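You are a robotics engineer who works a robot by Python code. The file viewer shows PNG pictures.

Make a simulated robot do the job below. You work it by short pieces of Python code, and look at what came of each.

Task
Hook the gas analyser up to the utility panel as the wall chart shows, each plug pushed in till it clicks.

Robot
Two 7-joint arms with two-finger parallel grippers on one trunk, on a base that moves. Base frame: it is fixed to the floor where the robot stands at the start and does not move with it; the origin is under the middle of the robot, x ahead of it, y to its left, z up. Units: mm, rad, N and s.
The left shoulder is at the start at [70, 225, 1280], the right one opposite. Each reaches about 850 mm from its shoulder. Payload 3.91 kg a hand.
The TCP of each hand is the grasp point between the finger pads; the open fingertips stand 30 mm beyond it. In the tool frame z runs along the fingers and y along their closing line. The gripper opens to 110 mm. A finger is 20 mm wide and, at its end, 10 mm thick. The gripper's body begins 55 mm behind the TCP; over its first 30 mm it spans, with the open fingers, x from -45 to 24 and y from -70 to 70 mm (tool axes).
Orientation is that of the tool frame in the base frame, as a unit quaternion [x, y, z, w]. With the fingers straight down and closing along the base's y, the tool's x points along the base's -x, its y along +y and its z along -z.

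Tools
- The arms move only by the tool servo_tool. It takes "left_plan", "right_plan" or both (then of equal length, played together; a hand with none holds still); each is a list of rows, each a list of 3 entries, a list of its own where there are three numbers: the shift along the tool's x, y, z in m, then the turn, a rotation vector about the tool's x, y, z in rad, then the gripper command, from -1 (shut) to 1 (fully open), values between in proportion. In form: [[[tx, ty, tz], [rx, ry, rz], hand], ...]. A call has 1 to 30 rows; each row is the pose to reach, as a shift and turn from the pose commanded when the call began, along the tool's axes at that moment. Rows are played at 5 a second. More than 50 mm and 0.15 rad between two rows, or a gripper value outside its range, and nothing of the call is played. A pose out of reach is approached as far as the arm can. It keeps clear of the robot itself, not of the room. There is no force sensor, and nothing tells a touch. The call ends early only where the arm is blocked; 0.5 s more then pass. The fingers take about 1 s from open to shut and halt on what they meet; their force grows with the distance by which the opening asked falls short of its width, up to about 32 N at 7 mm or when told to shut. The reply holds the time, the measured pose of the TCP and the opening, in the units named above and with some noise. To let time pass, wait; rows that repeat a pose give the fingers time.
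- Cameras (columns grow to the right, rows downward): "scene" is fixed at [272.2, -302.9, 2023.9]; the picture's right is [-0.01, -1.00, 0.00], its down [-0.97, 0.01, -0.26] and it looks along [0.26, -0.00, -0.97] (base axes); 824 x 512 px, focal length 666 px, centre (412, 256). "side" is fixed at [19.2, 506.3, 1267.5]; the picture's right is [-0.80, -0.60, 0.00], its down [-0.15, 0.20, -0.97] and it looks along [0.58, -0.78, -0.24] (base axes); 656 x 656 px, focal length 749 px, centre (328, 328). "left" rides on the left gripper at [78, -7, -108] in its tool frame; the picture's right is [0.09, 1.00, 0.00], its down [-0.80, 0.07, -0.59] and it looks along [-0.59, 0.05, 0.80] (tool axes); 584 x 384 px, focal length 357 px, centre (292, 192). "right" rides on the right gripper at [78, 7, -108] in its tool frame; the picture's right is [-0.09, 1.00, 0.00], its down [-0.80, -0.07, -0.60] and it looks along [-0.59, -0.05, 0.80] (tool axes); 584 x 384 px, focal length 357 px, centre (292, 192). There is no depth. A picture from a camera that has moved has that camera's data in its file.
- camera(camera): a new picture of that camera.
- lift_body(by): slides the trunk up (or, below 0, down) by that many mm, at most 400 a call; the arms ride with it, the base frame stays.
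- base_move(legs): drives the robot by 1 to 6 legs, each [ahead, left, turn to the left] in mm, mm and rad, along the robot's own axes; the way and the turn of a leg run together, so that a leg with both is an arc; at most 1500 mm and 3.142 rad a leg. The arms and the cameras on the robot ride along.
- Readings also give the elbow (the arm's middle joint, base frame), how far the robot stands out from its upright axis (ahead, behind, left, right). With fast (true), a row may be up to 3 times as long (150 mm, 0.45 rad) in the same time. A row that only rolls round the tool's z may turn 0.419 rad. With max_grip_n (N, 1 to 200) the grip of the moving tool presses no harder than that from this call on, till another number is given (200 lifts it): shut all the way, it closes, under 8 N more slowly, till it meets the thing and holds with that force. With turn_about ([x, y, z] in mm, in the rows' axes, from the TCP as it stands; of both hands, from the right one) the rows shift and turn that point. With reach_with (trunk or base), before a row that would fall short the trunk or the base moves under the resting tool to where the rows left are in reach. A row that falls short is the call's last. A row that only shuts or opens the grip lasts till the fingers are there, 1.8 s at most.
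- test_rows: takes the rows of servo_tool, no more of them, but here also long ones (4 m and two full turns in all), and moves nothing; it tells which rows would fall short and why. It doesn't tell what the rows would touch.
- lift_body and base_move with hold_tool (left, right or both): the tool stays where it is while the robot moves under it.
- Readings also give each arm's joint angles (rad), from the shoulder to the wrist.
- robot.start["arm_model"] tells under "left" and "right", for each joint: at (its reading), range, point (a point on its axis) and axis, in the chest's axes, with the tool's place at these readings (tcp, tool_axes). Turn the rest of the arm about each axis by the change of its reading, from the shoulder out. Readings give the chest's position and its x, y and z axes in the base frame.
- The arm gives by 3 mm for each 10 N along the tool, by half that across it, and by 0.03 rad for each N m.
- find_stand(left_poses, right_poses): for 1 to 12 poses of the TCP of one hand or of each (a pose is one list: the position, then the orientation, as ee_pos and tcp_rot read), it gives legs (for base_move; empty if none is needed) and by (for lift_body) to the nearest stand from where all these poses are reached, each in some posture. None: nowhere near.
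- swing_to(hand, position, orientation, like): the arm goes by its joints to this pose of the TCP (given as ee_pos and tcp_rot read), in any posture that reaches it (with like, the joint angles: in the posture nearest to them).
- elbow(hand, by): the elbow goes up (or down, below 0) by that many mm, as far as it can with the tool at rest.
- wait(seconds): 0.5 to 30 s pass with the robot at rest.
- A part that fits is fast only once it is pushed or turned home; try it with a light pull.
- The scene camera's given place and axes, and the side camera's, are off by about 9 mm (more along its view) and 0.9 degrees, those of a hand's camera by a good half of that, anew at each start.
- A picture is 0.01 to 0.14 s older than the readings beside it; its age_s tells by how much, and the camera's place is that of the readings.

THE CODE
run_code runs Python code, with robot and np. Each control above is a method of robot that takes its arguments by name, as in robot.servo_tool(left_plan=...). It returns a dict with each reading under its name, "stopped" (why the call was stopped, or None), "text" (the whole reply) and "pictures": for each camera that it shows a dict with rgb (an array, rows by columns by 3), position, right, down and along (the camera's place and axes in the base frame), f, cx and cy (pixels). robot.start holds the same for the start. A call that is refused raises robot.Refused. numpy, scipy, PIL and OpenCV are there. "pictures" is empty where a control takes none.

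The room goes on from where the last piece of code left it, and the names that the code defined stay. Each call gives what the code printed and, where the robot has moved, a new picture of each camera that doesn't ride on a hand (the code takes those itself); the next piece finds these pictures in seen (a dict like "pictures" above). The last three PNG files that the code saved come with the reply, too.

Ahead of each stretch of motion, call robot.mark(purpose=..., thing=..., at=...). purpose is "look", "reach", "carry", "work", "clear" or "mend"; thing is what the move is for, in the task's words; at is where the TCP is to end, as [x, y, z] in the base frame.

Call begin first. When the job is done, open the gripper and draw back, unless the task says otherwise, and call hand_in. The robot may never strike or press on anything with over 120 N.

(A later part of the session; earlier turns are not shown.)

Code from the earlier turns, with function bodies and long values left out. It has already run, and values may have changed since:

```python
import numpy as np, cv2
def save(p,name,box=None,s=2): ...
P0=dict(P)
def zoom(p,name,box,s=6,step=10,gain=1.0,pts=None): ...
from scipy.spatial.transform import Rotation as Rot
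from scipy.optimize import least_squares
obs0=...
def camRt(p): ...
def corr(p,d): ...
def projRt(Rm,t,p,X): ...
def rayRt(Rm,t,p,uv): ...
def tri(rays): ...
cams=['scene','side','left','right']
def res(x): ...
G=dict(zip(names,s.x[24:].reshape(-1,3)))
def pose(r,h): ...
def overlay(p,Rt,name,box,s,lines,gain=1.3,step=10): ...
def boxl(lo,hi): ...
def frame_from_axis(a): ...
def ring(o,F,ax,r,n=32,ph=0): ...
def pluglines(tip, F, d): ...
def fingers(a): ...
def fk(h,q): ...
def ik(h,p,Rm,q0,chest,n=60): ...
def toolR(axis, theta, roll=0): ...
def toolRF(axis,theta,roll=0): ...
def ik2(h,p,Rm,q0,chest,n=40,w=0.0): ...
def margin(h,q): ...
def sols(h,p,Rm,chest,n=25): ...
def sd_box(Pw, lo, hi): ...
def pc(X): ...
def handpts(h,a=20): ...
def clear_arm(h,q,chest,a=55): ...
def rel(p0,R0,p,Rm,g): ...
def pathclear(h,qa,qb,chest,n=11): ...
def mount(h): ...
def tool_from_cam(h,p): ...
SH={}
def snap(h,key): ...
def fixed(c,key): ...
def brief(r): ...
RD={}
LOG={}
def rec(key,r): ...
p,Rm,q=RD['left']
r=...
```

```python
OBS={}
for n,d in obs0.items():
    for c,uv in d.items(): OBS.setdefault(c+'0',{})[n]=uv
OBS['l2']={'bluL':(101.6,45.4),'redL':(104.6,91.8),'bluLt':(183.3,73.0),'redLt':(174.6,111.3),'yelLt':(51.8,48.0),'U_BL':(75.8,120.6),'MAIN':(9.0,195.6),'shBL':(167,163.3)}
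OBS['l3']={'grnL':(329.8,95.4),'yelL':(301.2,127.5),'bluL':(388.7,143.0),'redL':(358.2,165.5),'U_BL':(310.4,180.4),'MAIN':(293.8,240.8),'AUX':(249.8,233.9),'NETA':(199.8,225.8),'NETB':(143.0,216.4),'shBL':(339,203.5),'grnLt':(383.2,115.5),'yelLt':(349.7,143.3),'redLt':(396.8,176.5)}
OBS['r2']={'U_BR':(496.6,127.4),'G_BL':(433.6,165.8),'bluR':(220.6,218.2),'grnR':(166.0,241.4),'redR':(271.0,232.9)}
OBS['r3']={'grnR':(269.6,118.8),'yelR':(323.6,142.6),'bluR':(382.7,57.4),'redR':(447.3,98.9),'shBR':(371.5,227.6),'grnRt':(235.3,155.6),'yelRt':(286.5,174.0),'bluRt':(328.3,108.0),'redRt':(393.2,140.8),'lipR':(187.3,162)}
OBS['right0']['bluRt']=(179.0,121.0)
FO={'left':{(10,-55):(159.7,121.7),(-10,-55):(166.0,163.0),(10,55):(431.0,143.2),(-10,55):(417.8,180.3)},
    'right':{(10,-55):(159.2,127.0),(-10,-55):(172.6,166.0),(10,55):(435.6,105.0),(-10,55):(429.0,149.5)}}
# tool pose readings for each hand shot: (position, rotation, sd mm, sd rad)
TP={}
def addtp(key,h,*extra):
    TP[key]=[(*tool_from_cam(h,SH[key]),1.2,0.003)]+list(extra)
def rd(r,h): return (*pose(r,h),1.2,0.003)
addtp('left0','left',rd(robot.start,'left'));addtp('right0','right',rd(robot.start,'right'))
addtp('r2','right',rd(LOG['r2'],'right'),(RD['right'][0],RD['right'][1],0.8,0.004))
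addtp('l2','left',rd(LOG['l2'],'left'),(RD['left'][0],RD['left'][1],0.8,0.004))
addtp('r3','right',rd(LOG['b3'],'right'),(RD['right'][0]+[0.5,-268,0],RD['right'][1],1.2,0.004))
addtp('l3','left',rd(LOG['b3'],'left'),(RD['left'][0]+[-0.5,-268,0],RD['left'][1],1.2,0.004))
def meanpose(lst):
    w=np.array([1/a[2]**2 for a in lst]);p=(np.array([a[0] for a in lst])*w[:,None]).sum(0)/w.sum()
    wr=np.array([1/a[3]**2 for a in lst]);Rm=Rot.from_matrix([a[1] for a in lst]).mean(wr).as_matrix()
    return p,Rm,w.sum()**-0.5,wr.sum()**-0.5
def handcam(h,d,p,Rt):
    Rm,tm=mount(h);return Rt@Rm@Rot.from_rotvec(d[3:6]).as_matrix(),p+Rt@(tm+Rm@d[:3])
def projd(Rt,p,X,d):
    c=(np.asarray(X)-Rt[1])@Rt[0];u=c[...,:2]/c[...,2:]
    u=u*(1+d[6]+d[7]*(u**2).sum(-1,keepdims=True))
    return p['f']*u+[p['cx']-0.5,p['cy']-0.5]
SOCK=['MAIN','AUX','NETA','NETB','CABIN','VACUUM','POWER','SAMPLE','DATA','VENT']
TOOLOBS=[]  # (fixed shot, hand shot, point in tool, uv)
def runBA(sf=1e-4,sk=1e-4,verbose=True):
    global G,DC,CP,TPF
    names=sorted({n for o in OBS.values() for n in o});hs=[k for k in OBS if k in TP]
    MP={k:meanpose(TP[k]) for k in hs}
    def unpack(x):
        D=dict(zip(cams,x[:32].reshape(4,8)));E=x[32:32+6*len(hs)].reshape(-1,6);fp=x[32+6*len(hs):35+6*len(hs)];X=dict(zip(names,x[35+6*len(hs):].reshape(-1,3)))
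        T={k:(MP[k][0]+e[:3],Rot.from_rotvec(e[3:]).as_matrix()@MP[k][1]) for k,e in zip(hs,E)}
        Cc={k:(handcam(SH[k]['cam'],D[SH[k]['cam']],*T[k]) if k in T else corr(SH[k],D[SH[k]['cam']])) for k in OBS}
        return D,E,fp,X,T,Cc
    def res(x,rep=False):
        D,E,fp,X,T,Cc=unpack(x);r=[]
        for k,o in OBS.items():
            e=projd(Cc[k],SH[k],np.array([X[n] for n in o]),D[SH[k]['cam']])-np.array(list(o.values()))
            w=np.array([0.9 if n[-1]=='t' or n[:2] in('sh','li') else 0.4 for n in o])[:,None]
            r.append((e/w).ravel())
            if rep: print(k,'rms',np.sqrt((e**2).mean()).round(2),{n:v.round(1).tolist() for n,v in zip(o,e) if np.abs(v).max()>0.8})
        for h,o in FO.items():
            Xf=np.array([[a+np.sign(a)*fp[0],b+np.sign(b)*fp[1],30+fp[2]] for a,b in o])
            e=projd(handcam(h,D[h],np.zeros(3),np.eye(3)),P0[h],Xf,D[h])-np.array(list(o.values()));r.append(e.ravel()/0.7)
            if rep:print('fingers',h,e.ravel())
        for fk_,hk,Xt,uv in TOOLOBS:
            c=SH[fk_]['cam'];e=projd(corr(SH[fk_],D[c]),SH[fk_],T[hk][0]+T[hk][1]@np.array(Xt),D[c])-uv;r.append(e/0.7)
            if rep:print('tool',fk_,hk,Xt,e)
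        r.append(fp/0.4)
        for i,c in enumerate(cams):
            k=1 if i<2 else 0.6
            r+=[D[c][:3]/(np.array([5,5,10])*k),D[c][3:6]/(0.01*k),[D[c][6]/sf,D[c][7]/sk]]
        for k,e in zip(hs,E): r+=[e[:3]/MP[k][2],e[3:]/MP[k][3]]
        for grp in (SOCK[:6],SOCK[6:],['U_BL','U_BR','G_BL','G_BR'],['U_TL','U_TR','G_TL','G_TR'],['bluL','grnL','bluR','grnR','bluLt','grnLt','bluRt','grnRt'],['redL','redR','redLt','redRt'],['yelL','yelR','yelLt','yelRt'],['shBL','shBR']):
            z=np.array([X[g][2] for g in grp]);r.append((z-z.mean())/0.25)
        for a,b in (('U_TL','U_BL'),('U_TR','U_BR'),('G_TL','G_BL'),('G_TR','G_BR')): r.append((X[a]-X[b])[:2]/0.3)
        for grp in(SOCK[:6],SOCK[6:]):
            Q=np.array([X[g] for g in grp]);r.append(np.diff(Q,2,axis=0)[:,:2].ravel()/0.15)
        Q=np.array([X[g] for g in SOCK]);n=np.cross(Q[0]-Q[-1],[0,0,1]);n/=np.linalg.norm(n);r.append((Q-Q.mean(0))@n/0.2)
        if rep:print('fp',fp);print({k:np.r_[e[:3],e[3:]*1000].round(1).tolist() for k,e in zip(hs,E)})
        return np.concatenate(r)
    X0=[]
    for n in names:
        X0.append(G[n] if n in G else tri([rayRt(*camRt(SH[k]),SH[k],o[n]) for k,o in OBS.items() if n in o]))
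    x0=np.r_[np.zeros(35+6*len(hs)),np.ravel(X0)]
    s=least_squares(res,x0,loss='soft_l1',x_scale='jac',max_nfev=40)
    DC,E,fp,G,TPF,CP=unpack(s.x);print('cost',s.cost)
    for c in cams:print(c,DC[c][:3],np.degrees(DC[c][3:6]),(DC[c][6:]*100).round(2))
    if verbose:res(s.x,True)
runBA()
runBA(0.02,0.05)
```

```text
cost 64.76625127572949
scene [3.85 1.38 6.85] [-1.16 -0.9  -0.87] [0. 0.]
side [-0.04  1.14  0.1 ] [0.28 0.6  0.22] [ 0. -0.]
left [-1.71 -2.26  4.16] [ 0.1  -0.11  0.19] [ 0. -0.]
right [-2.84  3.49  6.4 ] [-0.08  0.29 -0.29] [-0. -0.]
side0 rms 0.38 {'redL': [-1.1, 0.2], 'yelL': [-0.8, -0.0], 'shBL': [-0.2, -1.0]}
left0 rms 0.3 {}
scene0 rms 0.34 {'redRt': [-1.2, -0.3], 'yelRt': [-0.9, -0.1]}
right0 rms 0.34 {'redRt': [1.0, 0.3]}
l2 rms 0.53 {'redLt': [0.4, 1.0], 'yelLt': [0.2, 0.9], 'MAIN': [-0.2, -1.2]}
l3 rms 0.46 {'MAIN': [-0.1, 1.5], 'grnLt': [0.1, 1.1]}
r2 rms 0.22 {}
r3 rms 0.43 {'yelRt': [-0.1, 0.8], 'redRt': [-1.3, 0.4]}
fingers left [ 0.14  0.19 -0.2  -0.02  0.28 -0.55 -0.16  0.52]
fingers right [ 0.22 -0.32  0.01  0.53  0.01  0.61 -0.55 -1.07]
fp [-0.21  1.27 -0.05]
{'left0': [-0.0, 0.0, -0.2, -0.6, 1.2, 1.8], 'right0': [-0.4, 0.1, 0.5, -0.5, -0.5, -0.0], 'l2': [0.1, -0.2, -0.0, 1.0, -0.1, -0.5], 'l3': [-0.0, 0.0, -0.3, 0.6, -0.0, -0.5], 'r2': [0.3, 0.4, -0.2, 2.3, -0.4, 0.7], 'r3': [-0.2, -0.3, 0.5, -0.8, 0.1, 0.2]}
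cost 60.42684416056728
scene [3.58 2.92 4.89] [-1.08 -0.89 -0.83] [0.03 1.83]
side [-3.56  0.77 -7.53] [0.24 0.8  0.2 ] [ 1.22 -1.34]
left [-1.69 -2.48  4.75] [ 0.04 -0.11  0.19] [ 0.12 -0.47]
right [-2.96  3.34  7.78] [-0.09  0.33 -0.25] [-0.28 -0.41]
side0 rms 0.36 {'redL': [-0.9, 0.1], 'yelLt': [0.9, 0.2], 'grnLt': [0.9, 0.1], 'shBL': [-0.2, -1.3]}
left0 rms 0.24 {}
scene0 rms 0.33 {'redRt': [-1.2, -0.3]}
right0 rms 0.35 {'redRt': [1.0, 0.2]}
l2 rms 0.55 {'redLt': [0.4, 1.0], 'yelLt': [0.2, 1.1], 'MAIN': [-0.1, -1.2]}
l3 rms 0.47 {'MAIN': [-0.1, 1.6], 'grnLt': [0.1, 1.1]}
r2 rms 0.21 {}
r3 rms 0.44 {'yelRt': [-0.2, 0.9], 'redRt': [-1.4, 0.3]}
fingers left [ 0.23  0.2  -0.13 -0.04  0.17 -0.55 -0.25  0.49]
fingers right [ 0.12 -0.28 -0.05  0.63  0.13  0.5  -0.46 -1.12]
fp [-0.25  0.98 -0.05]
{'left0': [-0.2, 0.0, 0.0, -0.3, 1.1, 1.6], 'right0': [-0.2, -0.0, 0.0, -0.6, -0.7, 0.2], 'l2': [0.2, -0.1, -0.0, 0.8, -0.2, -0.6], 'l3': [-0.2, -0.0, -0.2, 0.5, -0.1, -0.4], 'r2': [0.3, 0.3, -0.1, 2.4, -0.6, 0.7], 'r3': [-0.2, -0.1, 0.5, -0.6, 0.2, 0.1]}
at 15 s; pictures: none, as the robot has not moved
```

```python
OBS['l3']['MAIN']=(293.6,242.2);OBS['l2']['MAIN']=(9.0,195.0)
runBA(verbose=False)
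v=G['MAIN']-G['VENT'];al=np.arctan2(v[0],v[1]);print('al',al)
N=np.array([np.cos(al),-np.sin(al),0]);Yp=np.array([np.sin(al),np.cos(al),0]);O_p=G['MAIN']+N*14.5
for k in G:print(k,G[k],pc(G[k]).round(1))
DIM={'red':(22,15,10.5,9,25,15),'yel':(19,12,10.5,9,25,15),'blu':(16.5,8.5,10.5,9,25,15),'grn':(16.5,8.5,10.5,9,25,15)}
ls=[]
for k in DIM:
    for e in 'LR': ls+=pluglines(G[k+e+'t'],frame_from_axis(G[k+e+'t']-G[k+e]),DIM[k])
def front(ls,Rt): return [l for l in ls if (((np.array(l[0] if isinstance(l,tuple) else l)-Rt[1])@Rt[0])[:,2]>20).all()]
overlay(SH['l2'],CP['l2'],'a.png',(0,10,200,130),8,front(ls,CP['l2']),gain=1.8)
overlay(SH['r3'],CP['r3'],'b.png',(220,40,460,190),7,front(ls,CP['r3']),gain=1.8)
```

```text
cost 60.40091889111002
scene [3.82 1.34 6.91] [-1.16 -0.9  -0.86] [0. 0.]
side [-0.    1.11  0.07] [0.27 0.6  0.22] [ 0. -0.]
left [-1.69 -2.24  4.19] [ 0.1  -0.11  0.19] [ 0. -0.]
right [-2.83  3.5   6.43] [-0.07  0.28 -0.28] [-0. -0.]
al 0.03526371928546985
AUX [601.5  -47.03 950.22] [-14.5 -54.  950.2]
CABIN [ 595.8  -209.04  950.17] [ -14.5 -216.1  950.2]
DATA [ 585.49 -500.6   949.43] [ -14.5 -507.9  949.4]
G_BL [ 604.32 -355.74  861.74] [  -0.8 -362.5  861.7]
G_BR [ 595.64 -592.4   861.74] [  -1.1 -599.3  861.7]
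G_TL [ 604.37 -355.69 1077.47] [  -0.7 -362.4 1077.5]
G_TR [ 595.56 -592.5  1077.43] [  -1.2 -599.4 1077.4]
MAIN [603.39   6.97 950.34] [-14.5   0.  950.3]
NETA [ 599.59 -101.02  950.22] [ -14.5 -108.1  950.2]
NETB [ 597.69 -155.02  950.34] [ -14.5 -162.1  950.3]
POWER [ 589.3  -392.6   949.38] [ -14.5 -399.8  949.4]
SAMPLE [ 587.4  -446.6   949.46] [ -14.5 -453.9  949.5]
U_BL [618.03  34.5  861.64] [ -0.8  28.  861.6]
U_BR [ 606.03 -291.57  861.64] [  -1.3 -298.3  861.6]
U_TL [ 618.07   34.47 1077.35] [  -0.8   28.  1077.4]
U_TR [ 606.06 -291.53 1077.41] [  -1.3 -298.2 1077.4]
VACUUM [ 593.92 -263.09  950.22] [ -14.4 -270.2  950.2]
VENT [ 583.58 -554.59  949.53] [ -14.5 -561.9  949.5]
bluL [494.22  56.36 858.9 ] [-125.3   45.5  858.9]
bluLt [496.12 114.83 858.76] [-125.5  104.   858.8]
bluR [ 471.7  -564.93  858.75] [-125.9 -576.2  858.7]
bluRt [ 470.2  -622.99  858.76] [-125.4 -634.3  858.8]
grnL [458.9  -37.65 858.73] [-157.3  -49.7  858.7]
grnLt [460.83  21.19 858.72] [-157.5    9.2  858.7]
grnR [ 436.24 -659.25  858.77] [-158.1 -671.7  858.8]
grnRt [ 434.65 -717.85  858.75] [-157.6 -730.3  858.7]
lipR [ 401.53 -757.26  852.95] [-189.3 -770.9  852.9]
redL [550.02  59.6  861.84] [-69.7  50.7 861.8]
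redLt [550.86 118.64 861.75] [-70.9 109.7 861.7]
redR [ 541.24 -562.27  861.7 ] [ -56.5 -571.1  861.7]
redRt [ 541.73 -620.89  861.76] [ -54.  -629.6  861.8]
shBL [696.86 132.25 849.25] [ 74.5 128.5 849.2]
shBR [ 664.63 -766.59  849.25] [  74.  -770.9  849.2]
yelL [514.93 -34.93 859.48] [-101.4  -45.   859.5]
yelLt [516.31  23.41 859.43] [-102.1   13.4  859.4]
yelR [ 492.46 -657.47  859.49] [-101.9 -667.9  859.5]
yelRt [ 491.33 -716.5   859.44] [-101.  -727.   859.4]
at 15 s; pictures: a.png, b.png
```

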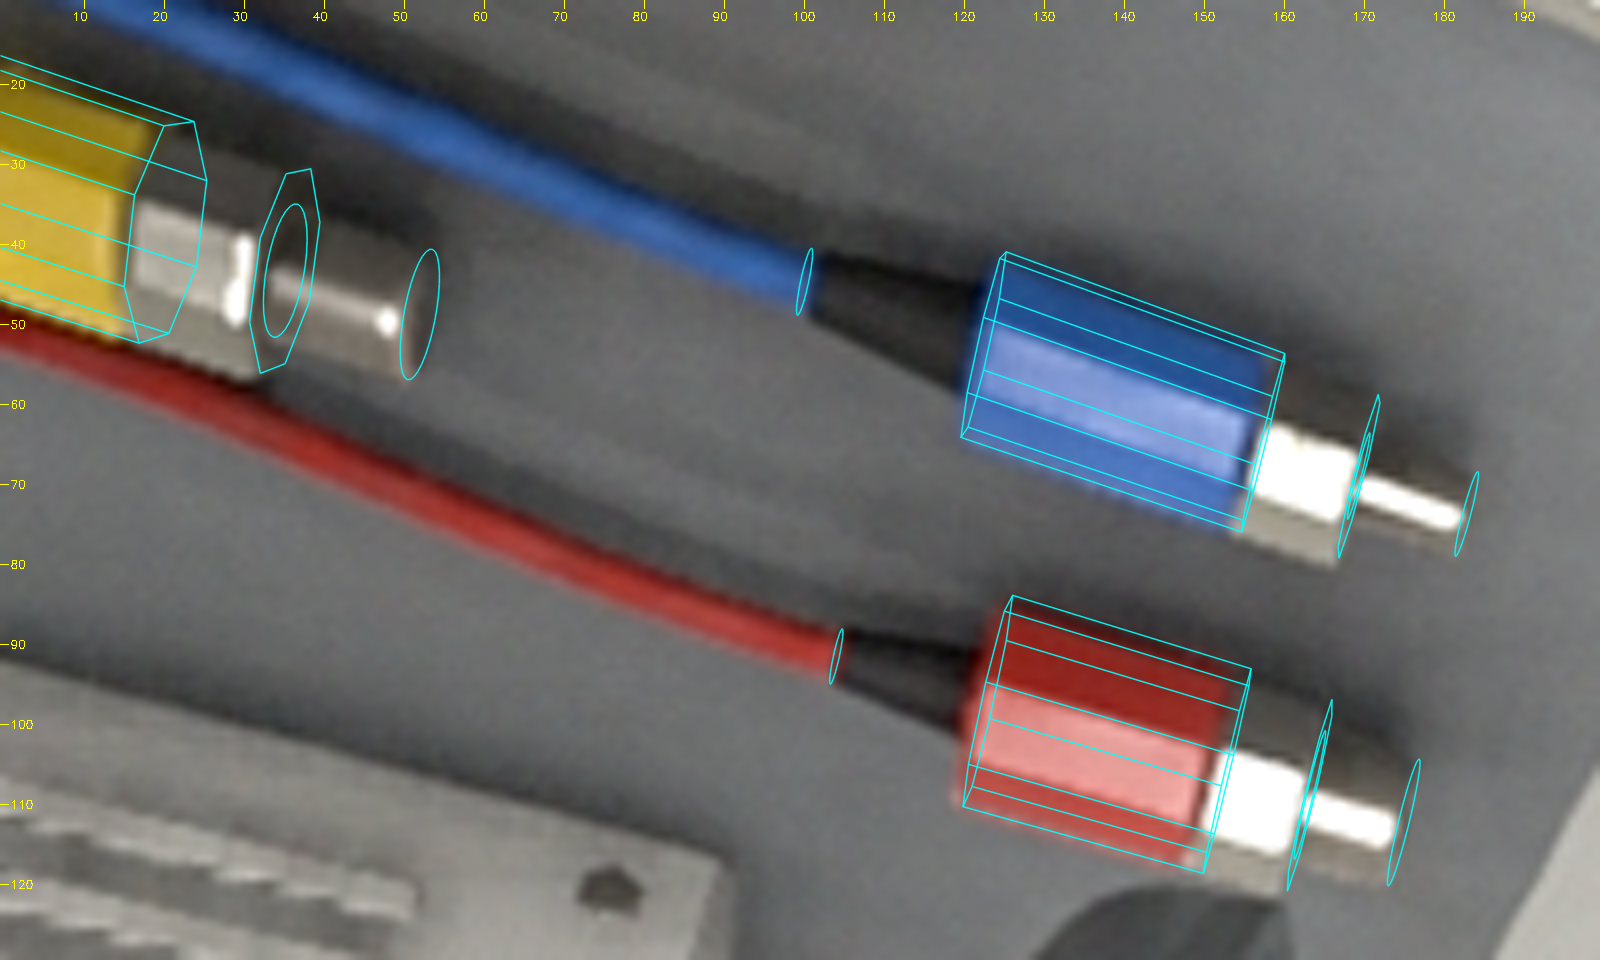

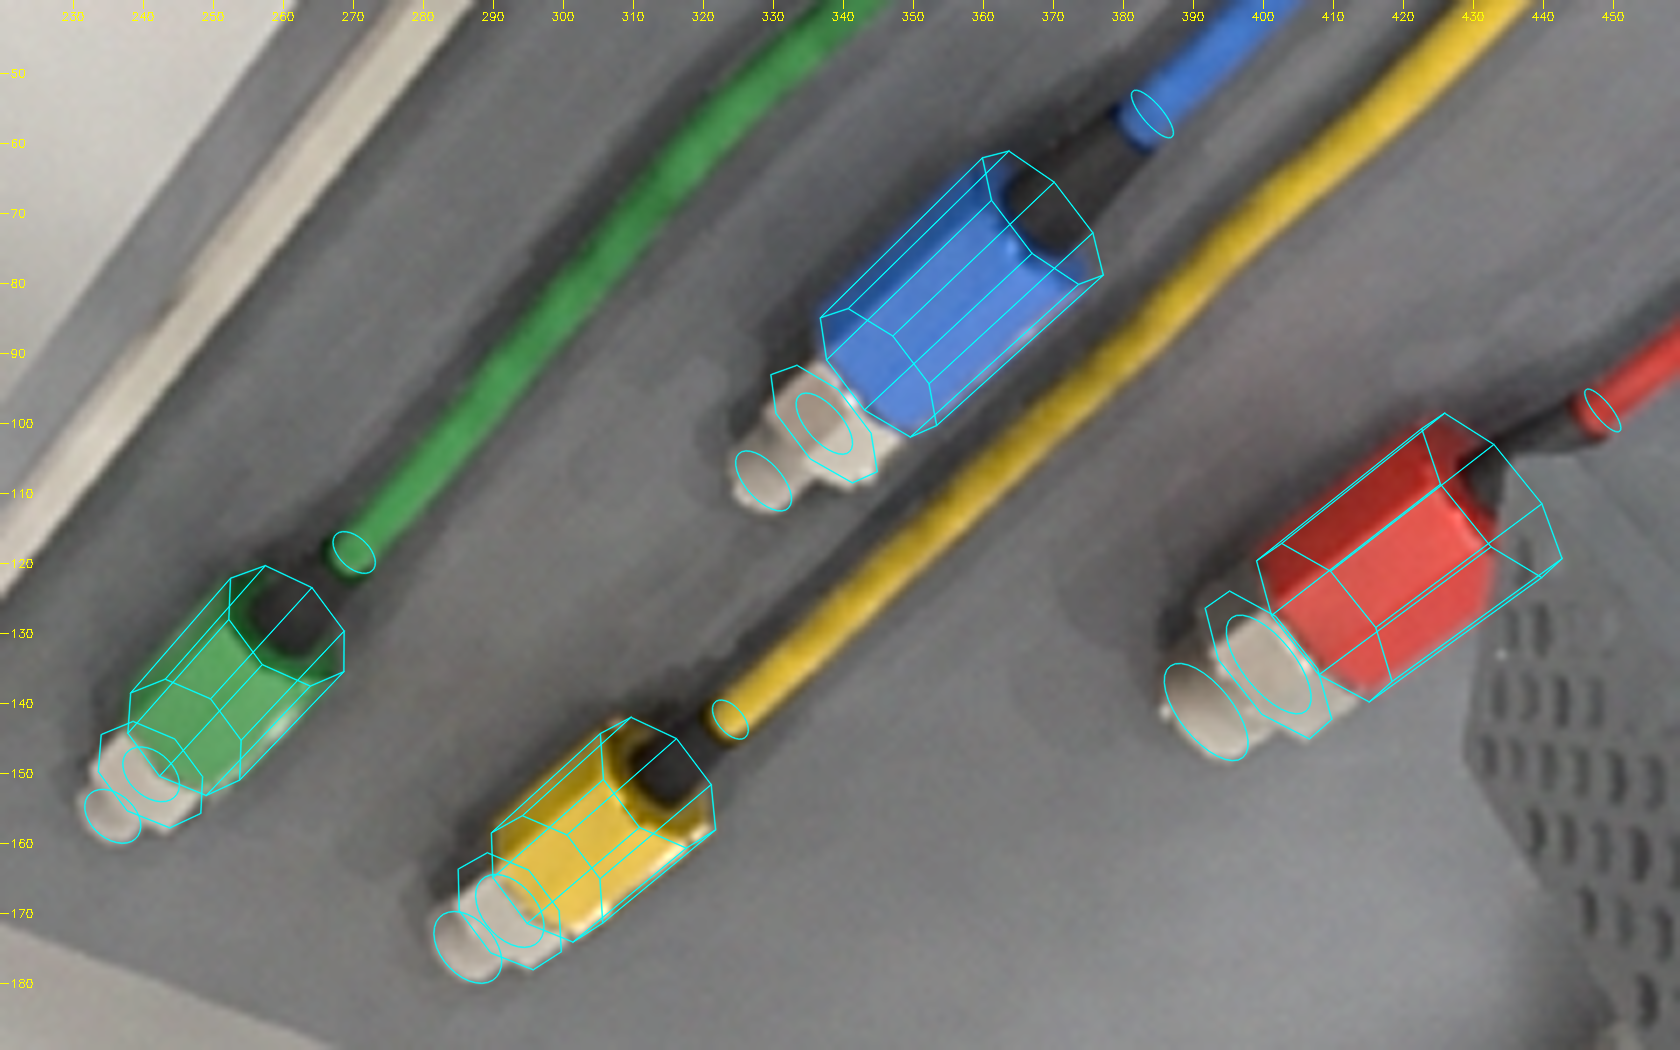

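```python
from scipy.spatial.transform import Slerp, RotationSpline
from scipy.interpolate import CubicSpline, PchipInterpolator
ZS=850.
W={'red':22.,'yel':19.,'blu':17.,'grn':17.}
DIM={'red':(22,15,10,10,24,14),'yel':(19,12,10,10,24,14),'blu':(17,9,10,10,24,14),'grn':(17,9,10,10,24,14)}
ROOM={'wall':((72,-2000,0),(300,2000,3000)),'util':((0,-311,850),(80,40,1090)),'ana':((0,-612,850),(80,-350,1090)),'shelf':((-190,-772,822),(80,130,850)),'lip':((-194,-772,822),(-186,130,855)),'rwall':((-420,-1500,0),(300,-870,3000))}
for s_ in SOCK:
    y=pc(G[s_])[1];ROOM[s_]=((-14.5,y-11,939),(0,y+11,961))
CMD={'right':TPF['r3'],'left':TPF['l3']};GW={'right':110.,'left':110.}
def gcmd(w): return float(np.clip(2*w/110-1,-1,1))
def path(h,wps,vmax=32,wmax=0.11,n=None,ease=True,start=None):
    # wps: list of (p,R,width); smooth curve through them, sampled as rows
    st=start or (*CMD[h],GW[h]);wps=[st]+list(wps)
    Pp=np.array([w[0] for w in wps]);Rs=Rot.from_matrix([w[1] for w in wps]);gw=np.array([w[2] for w in wps],float)
    d=np.maximum(np.linalg.norm(np.diff(Pp,axis=0),axis=1)/vmax,(Rs[:-1].inv()*Rs[1:]).magnitude()/wmax)+1e-3
    s=np.r_[0,np.cumsum(d)]
    fp=PchipInterpolator(s,Pp);rv=(Rs*Rs[0].inv()).as_rotvec();fr=PchipInterpolator(s,rv)
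    if n is None:n=int(np.ceil(s[-1]*(1.25 if ease else 1)))+(1 if ease else 0)
    u=np.linspace(0,1,n+1)[1:]
    if ease:
        tt=np.linspace(0,1,401);v=np.minimum(1,np.minimum(tt/0.18,(1-tt)/0.28)+0.08);c=np.r_[0,np.cumsum((v[1:]+v[:-1])/2)];u=np.interp(u,tt,c/c[-1])
    return [(fp(x),(Rot.from_rotvec(fr(x))*Rs[0]).as_matrix(),float(np.interp(x,s,gw))) for x in u*s[-1]]
def rows(h,pl):
    return [rel(*CMD[h],p,Rm,gcmd(w)) for p,Rm,w in pl]
def clearance(h,pl,skip=()):
    best={}
    for i,(p,Rm,w) in enumerate(pl):
        for part,Q in handpts(h,max(w,16)/2).items():
            Q=Q@Rm.T+p
            for k,b in ROOM.items():
                if k in skip:continue
                d=sd_box(Q,*b).min()
                if d<best.get(k,(25,))[0]:best[k]=(round(float(d),1),part,i)
    return best
def steps(h,pl):
    a=[(*CMD[h],0)]+pl
    return round(max(np.linalg.norm(a[i+1][0]-a[i][0]) for i in range(len(pl))),1),round(max(Rot.from_matrix(a[i][1].T@a[i+1][1]).magnitude() for i in range(len(pl))),3)
def check(**pls):
    for h,pl in pls.items(): print(h,len(pl),'rows',steps(h,pl),clearance(h,pl))
    print(robot.test_rows(**{h+'_plan':rows(h,pl) for h,pl in pls.items()})['text'])
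HIST=[]
def go(grip=None,**pls):
    global LAST
    kw={h+'_plan':rows(h,pl) for h,pl in pls.items()}
    if grip:kw['max_grip_n']=grip
    r=robot.servo_tool(**kw);LAST=r
    for h,pl in pls.items():CMD[h]=(pl[-1][0].copy(),pl[-1][1].copy());GW[h]=pl[-1][2]
    print('stopped:',r['stopped'],'clock',r['clock'],'chest',r['chest position'])
    if r['stopped']:print(r['text'])
    for h in pls:
        p,Rm=pose(r,h);e=p-CMD[h][0];er=Rot.from_matrix(Rm@CMD[h][1].T).as_rotvec()*1000
        print(' ',h,'err',e.round(1),er.round(1),'grip',r[h+'_grip_width'],'q',r[h+'_joint angles'],'elbow',r[h+'_elbow']);HIST.append((h,r['clock'],e,er))
    return r
def shot(h,key,free=True):
    snap(h,key);ex=[rd(LAST,h)]
    if free:ex.append((CMD[h][0].copy(),CMD[h][1].copy(),0.8,0.004))
    addtp(key,h,*ex);p,Rm=tool_from_cam(h,SH[key])
    print('  ',key,'cam err',(p-CMD[h][0]).round(1),(Rot.from_matrix(Rm@CMD[h][1].T).as_rotvec()*1000).round(1))
    TPF[key]=meanpose(TP[key])[:2];CP[key]=handcam(h,DC[h],*TPF[key]);return SH[key]
TH=np.radians(20)
def plugaxis(k,e):
    a=G[k+e+'t']-G[k+e];a[2]=0;a/=np.linalg.norm(a);m=(G[k+e+'t']+G[k+e])/2;m[2]=ZS+W[k]/2
    return m-a*3,a     # grip point 32 behind the tip, axis
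g,a=plugaxis('red','R');print(g,a)
Rr=toolR(a,TH,np.radians(13));print(Rr[:,2])
tipc=g-N*3.5;tipc[2]=ZS+10.4;tipc=tipc+a*1.0
pg=tipc-Rr[:,2]*30
up=-toolR(a,0,np.radians(13))[:,2]
pre=pg+up*42-a*8-N*2
pl1=path('right',[(pre+up*30-N*25,Rr,40),(pre,Rr,37)])
check(right=pl1)
print(clearance('right',path('right',[(pg,Rr,37)],start=(pre,Rr,37),vmax=8)))
```

```text
[ 541.46 -588.58  861.  ] [ 0.01 -1.    0.  ]
[ 0.21 -0.34 -0.92]
right 11 rows (np.float64(21.5), 0.145) {}
every row is in reach
{'VENT': (7.4, 'body', 7), 'shelf': (0.7, 'f', 7), 'DATA': (22.6, 'body', 7), 'ana': (21.7, 'body', 7)}
at 15 s; pictures: scene, side
```

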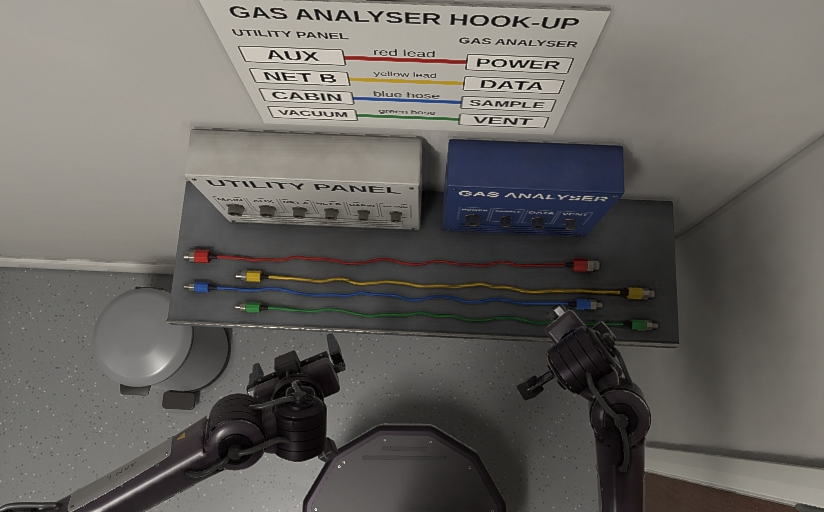

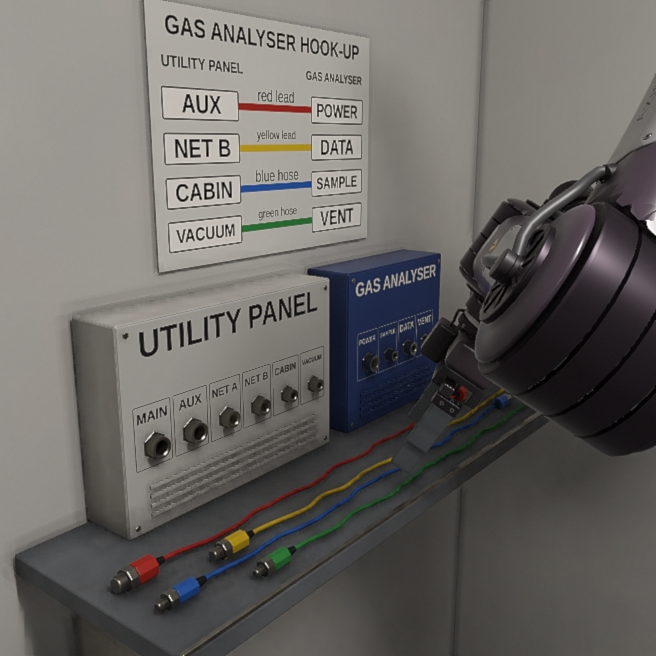

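```python
pl1=path('right',[(pre+up*30-N*25,Rr,40),(pre,Rr,37)],wmax=0.1)
robot.mark(purpose='reach',thing='red lead, plug for the gas analyser',at=pg.round().tolist())
go(right=pl1);shot('right','r4')
def pl_lines(k,e):
    g,a=plugaxis(k,e);return pluglines(g+a*32,frame_from_axis(a),DIM[k])
def fing_lines(p,Rm,w,col=(255,0,255)): return [(l@Rm.T+p,col) for l in fingers(w/2)]
ls=pl_lines('red','R')+pl_lines('blu','R')+pl_lines('yel','R')+fing_lines(*TPF['r4'],LAST['right_grip_width'])
overlay(SH['r4'],CP['r4'],'a.png',(150,60,430,260),5,front(ls,CP['r4']),gain=1.8)
save(SH['r4'],'b.png')
zoom(fixed('scene','scene4'),'c.png',(470,170,700,400),5,gain=1.8)
```

```text
stopped: None clock 18.6 chest [4.6, -268.2, 1399.2]
  right err [ 1.   1.1 -1. ] [ 5.   3.2 -2.9] grip 37.0 q [0.148, 0.393, -0.284, 1.538, -0.218, -1.452, 2.1] elbow [129.1, -599.0, 1128.0]
   r4 cam err [-0.1  1.3 -0.6] [ 4.4  3.5 -2. ]
at 19 s; pictures: scene, side, a.png, b.png, c.png
```

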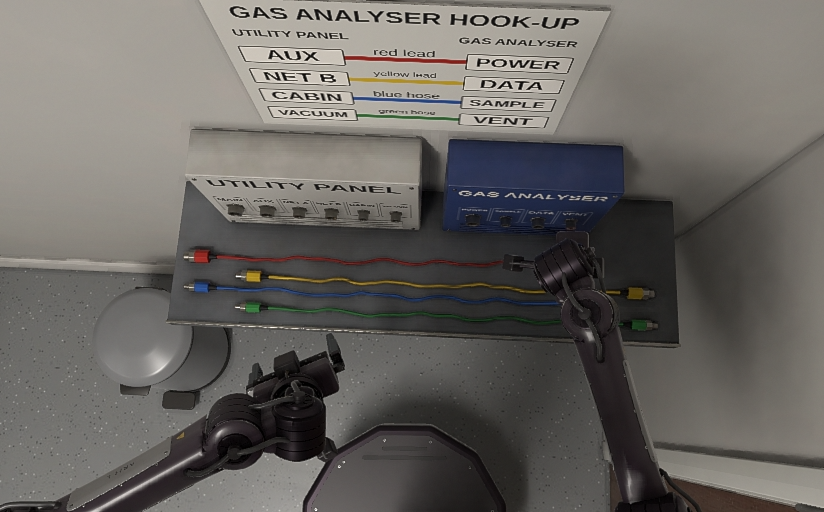

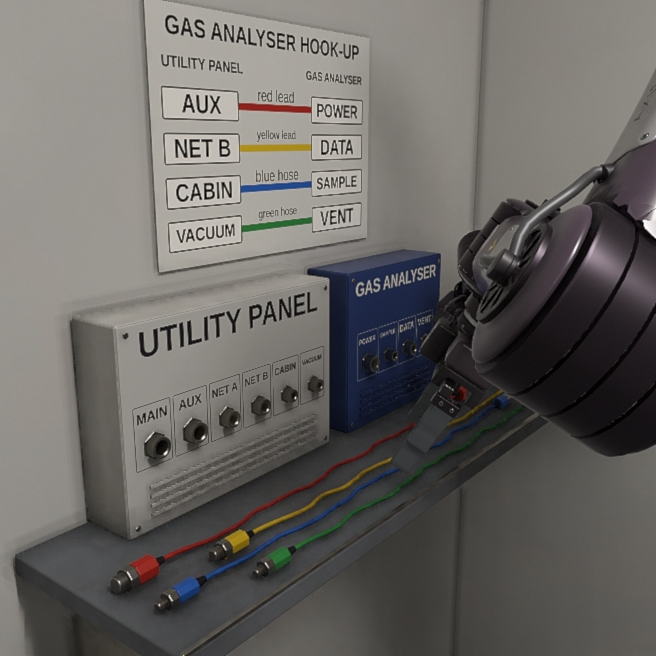

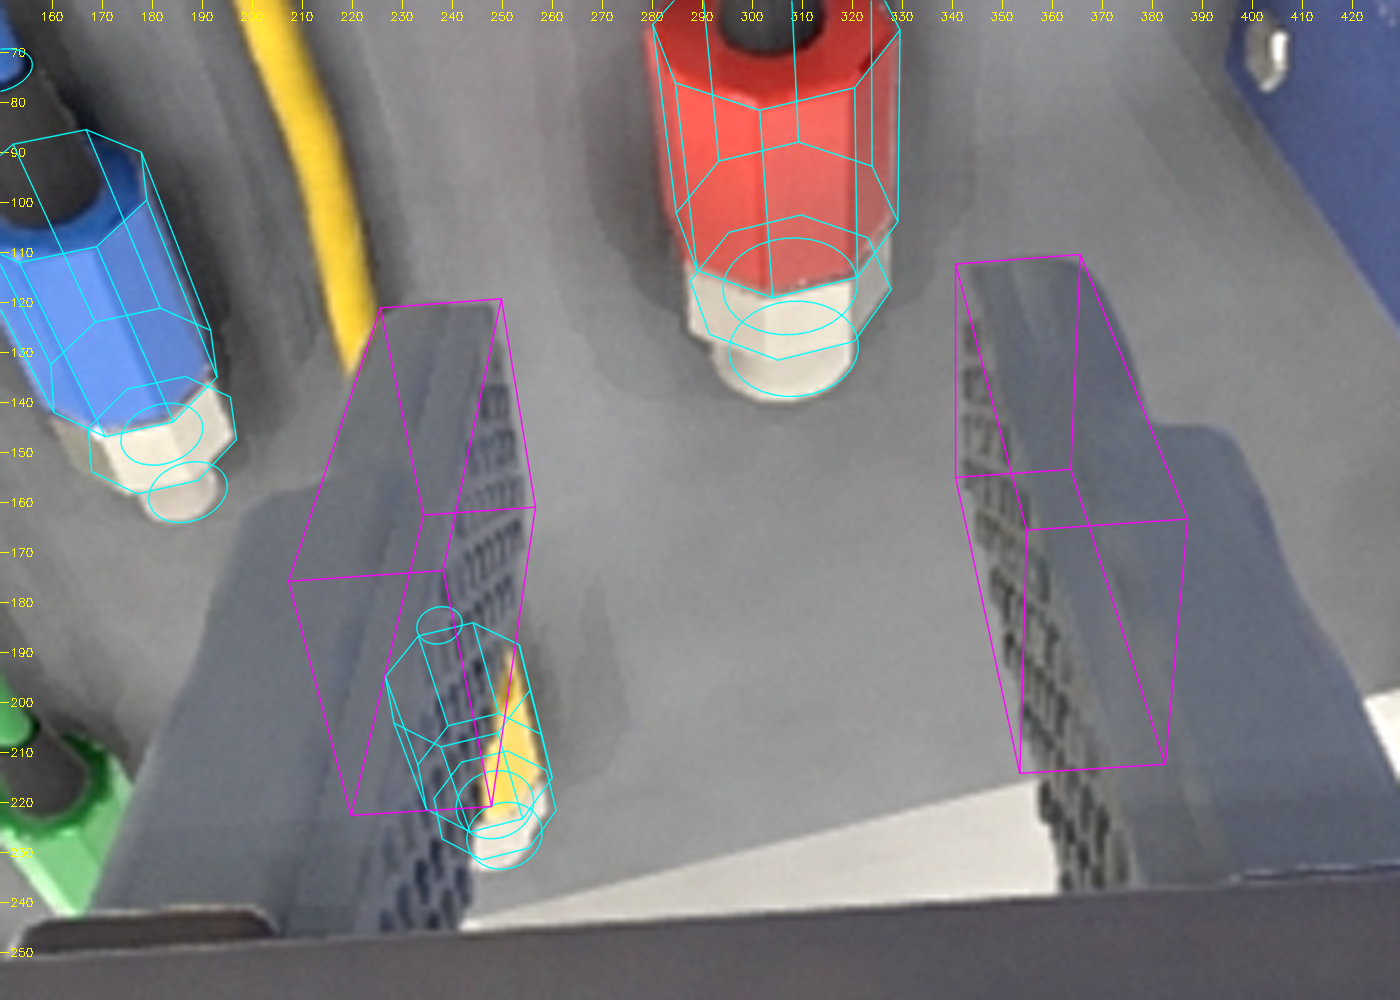

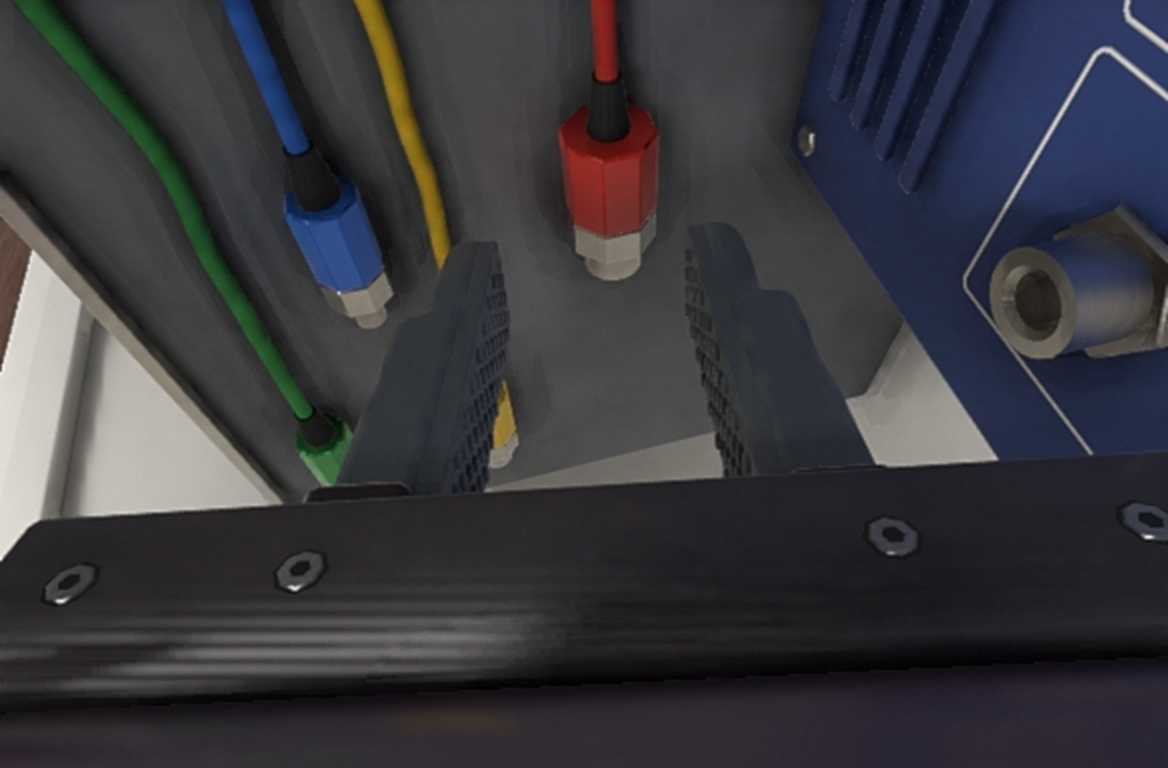

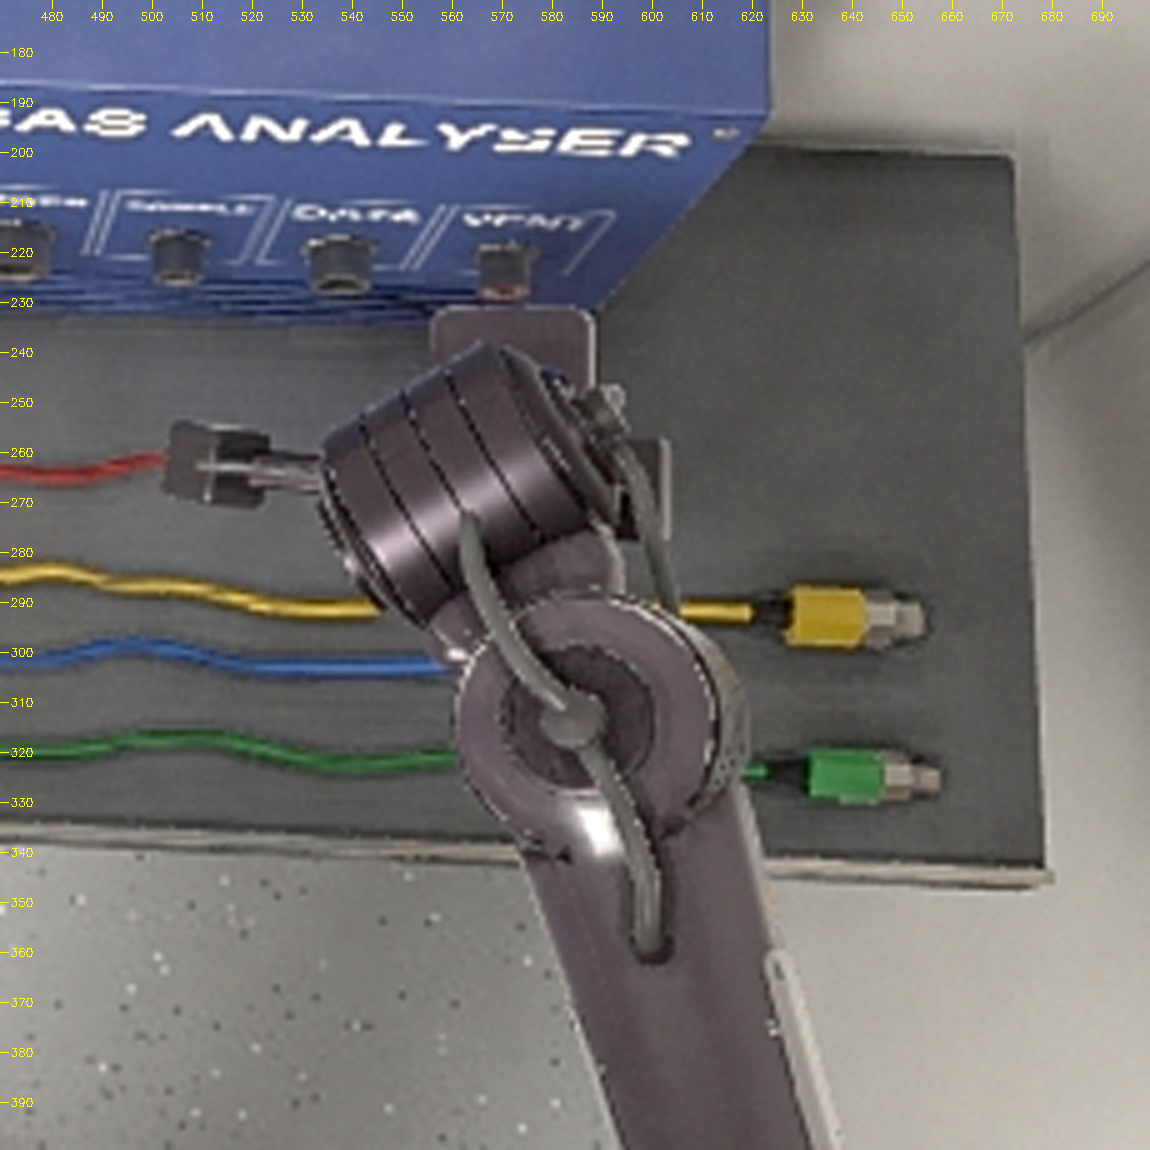

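```python
def circ(c,r,n=48): return ring(c,frame_from_axis(N),0,r,n)
def sock_lines(s_,ro=9,ri=6.5,rh=4.5): return [circ(G[s_],ro),circ(G[s_],ri),circ(G[s_]+N*2,rh)]
overlay(SH['r4'],CP['r4'],'a.png',(470,90,584,200),10,sock_lines('VENT'),gain=1.5)
zoom(SH['r4'],'b.png',(120,20,420,230),5,gain=1.8,pts=[projRt(*CP['r4'],SH['r4'],G[n]) for n in('redR','bluR','grnR','G_BR','redRt','bluRt','yelRt')])
print({n:projRt(*CP['r4'],SH['r4'],G[n]) for n in('redR','bluR','grnR','G_BR','redRt','bluRt','yelRt','VENT')})
```

```text
{'redR': array([303.39,  38.63]), 'bluR': array([149.08,  73.88]), 'grnR': array([152.9 , 205.95]), 'G_BR': array([405.51,  68.85]), 'redRt': array([308.6 , 130.36]), 'bluRt': array([187.17, 158.23]), 'yelRt': array([250.48, 226.81]), 'VENT': array([516.82, 149.51])}
at 19 s; pictures: a.png, b.png
```

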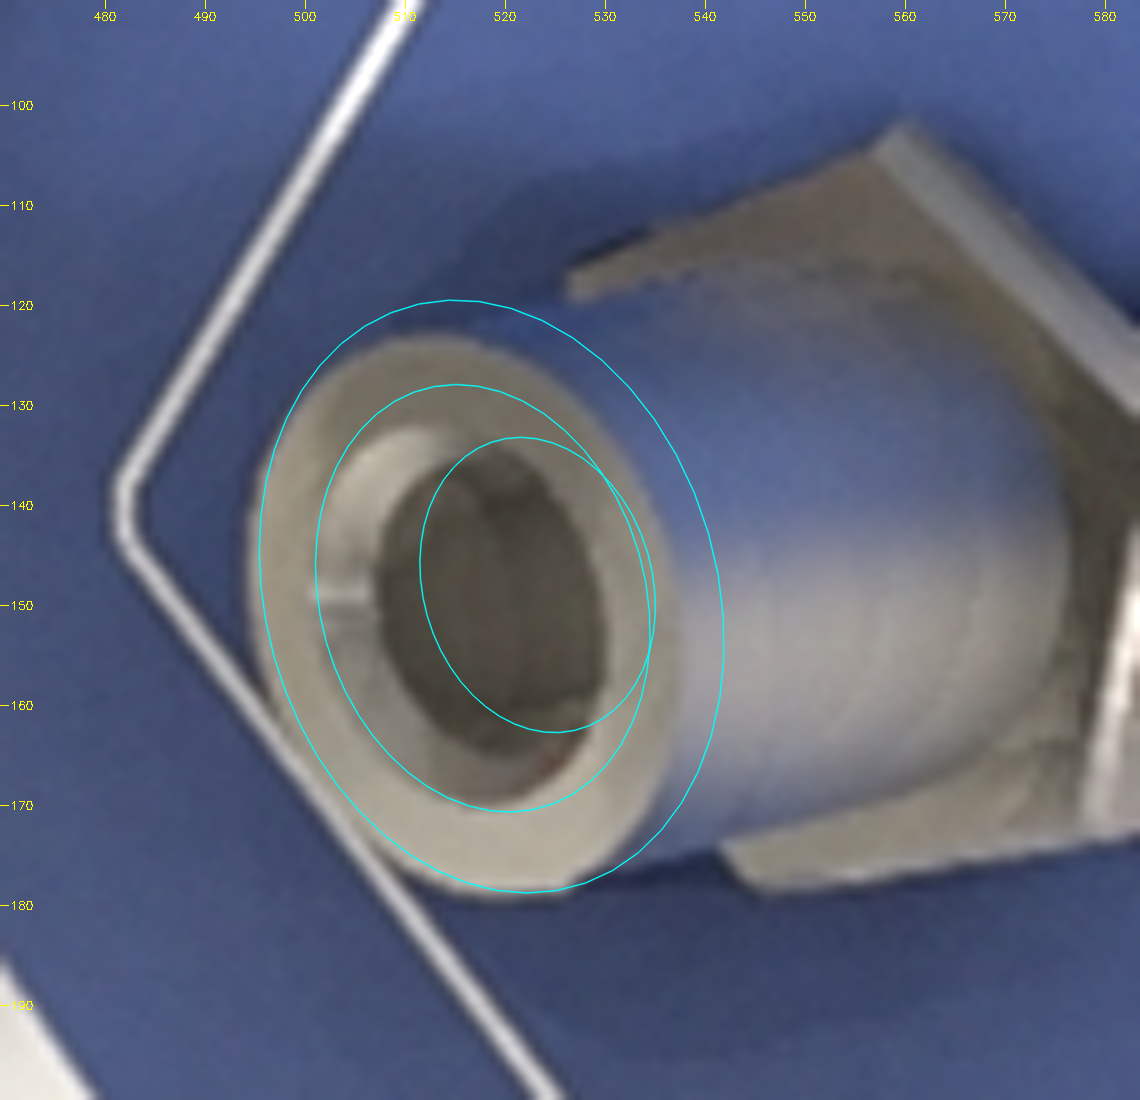

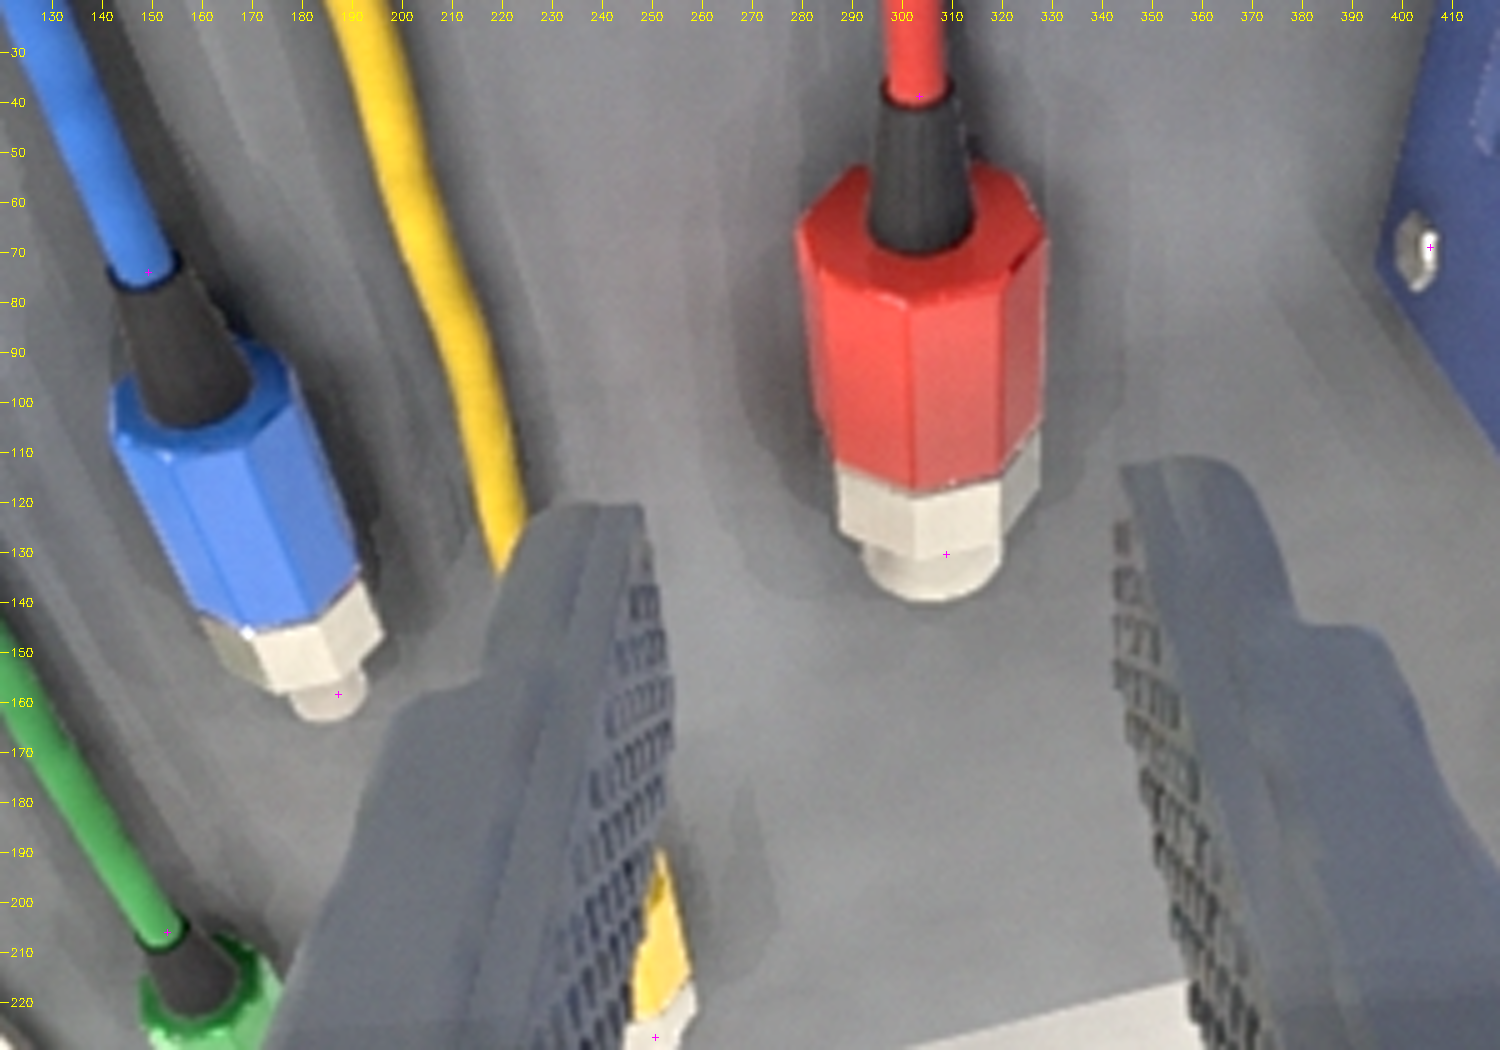

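```python
OBS['r4']={'VENT':(514.6,150.7),'G_BR':(403.2,70.2),'redR':(303.2,37.0),'bluR':(148.3,73.0),'grnR':(152.0,206.0),'redRt':(306,131),'bluRt':(185.3,158.6)}
runBA(verbose=False)
for n in('redR','redRt','VENT','POWER','bluR','bluRt'):print(n,G[n])
print('r4 fit vs cmd',TPF['r4'][0]-CMD['right'][0],Rot.from_matrix(TPF['r4'][1]@CMD['right'][1].T).as_rotvec()*1000)
g,a=plugaxis('red','R');print(g,a)
Rr=toolR(a,TH,np.radians(13))
tipc=g-N*3.0+a*1.0;tipc[2]=ZS+10.6
pg=tipc-Rr[:,2]*30
pl=path('right',[(pg+up*14,Rr,35),(pg,Rr,35)],vmax=12)
pg2=pg+[0,0,-1.3]
pl+=[(pg+[0,0,-0.4],Rr,28),(pg2,Rr,20),(pg2,Rr,0)]
print(len(pl),clearance('right',pl[:-2]))
robot.mark(purpose='reach',thing='red lead, plug for the gas analyser',at=pg2.round().tolist())
go(right=pl);shot('right','r5')
ls=pl_lines('red','R')+fing_lines(*TPF['r5'],LAST['right_grip_width'])
overlay(SH['r5'],CP['r5'],'a.png',(220,50,380,230),6,front(ls,CP['r5']),gain=1.8)
save(SH['r5'],'b.png')
```

```text
cost 65.15871155699458
scene [3.87 2.56 7.22] [-1.12 -0.9  -0.82] [0. 0.]
side [-0.06  1.93  0.03] [0.32 0.62 0.28] [ 0. -0.]
left [-1.63 -2.27  4.11] [ 0.09 -0.13  0.2 ] [ 0. -0.]
right [-2.94  3.71  6.33] [ 0.    0.32 -0.29] [-0. -0.]
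redR [ 541.3  -561.74  861.53]
redRt [ 540.59 -620.93  861.69]
VENT [ 582.88 -554.54  949.83]
POWER [ 588.8  -392.46  949.62]
bluR [ 471.56 -564.62  858.64]
bluRt [ 469.54 -622.73  858.77]
r4 fit vs cmd [ 0.36  0.53 -0.32] [ 3.63  2.75 -1.05]
[ 540.98 -588.33  861.  ] [-0.01 -1.    0.  ]
9 {'VENT': (6.5, 'body', 6), 'shelf': (1.1, 'f', 5), 'ana': (20.7, 'body', 6), 'DATA': (22.2, 'body', 6)}
stopped: None clock 21.3 chest [4.4, -268.1, 1399.3]
  right err [ 0.1  0.9 -0.6] [-0.3  2.2  2.5] grip 22.3 q [0.216, 0.407, -0.365, 1.363, -0.215, -1.332, 2.162] elbow [150.7, -602.4, 1132.2]
   r5 cam err [-0.6  1.6  1.6] [-0.5  3.3  1.4]
at 21 s; pictures: scene, side, a.png, b.png
```

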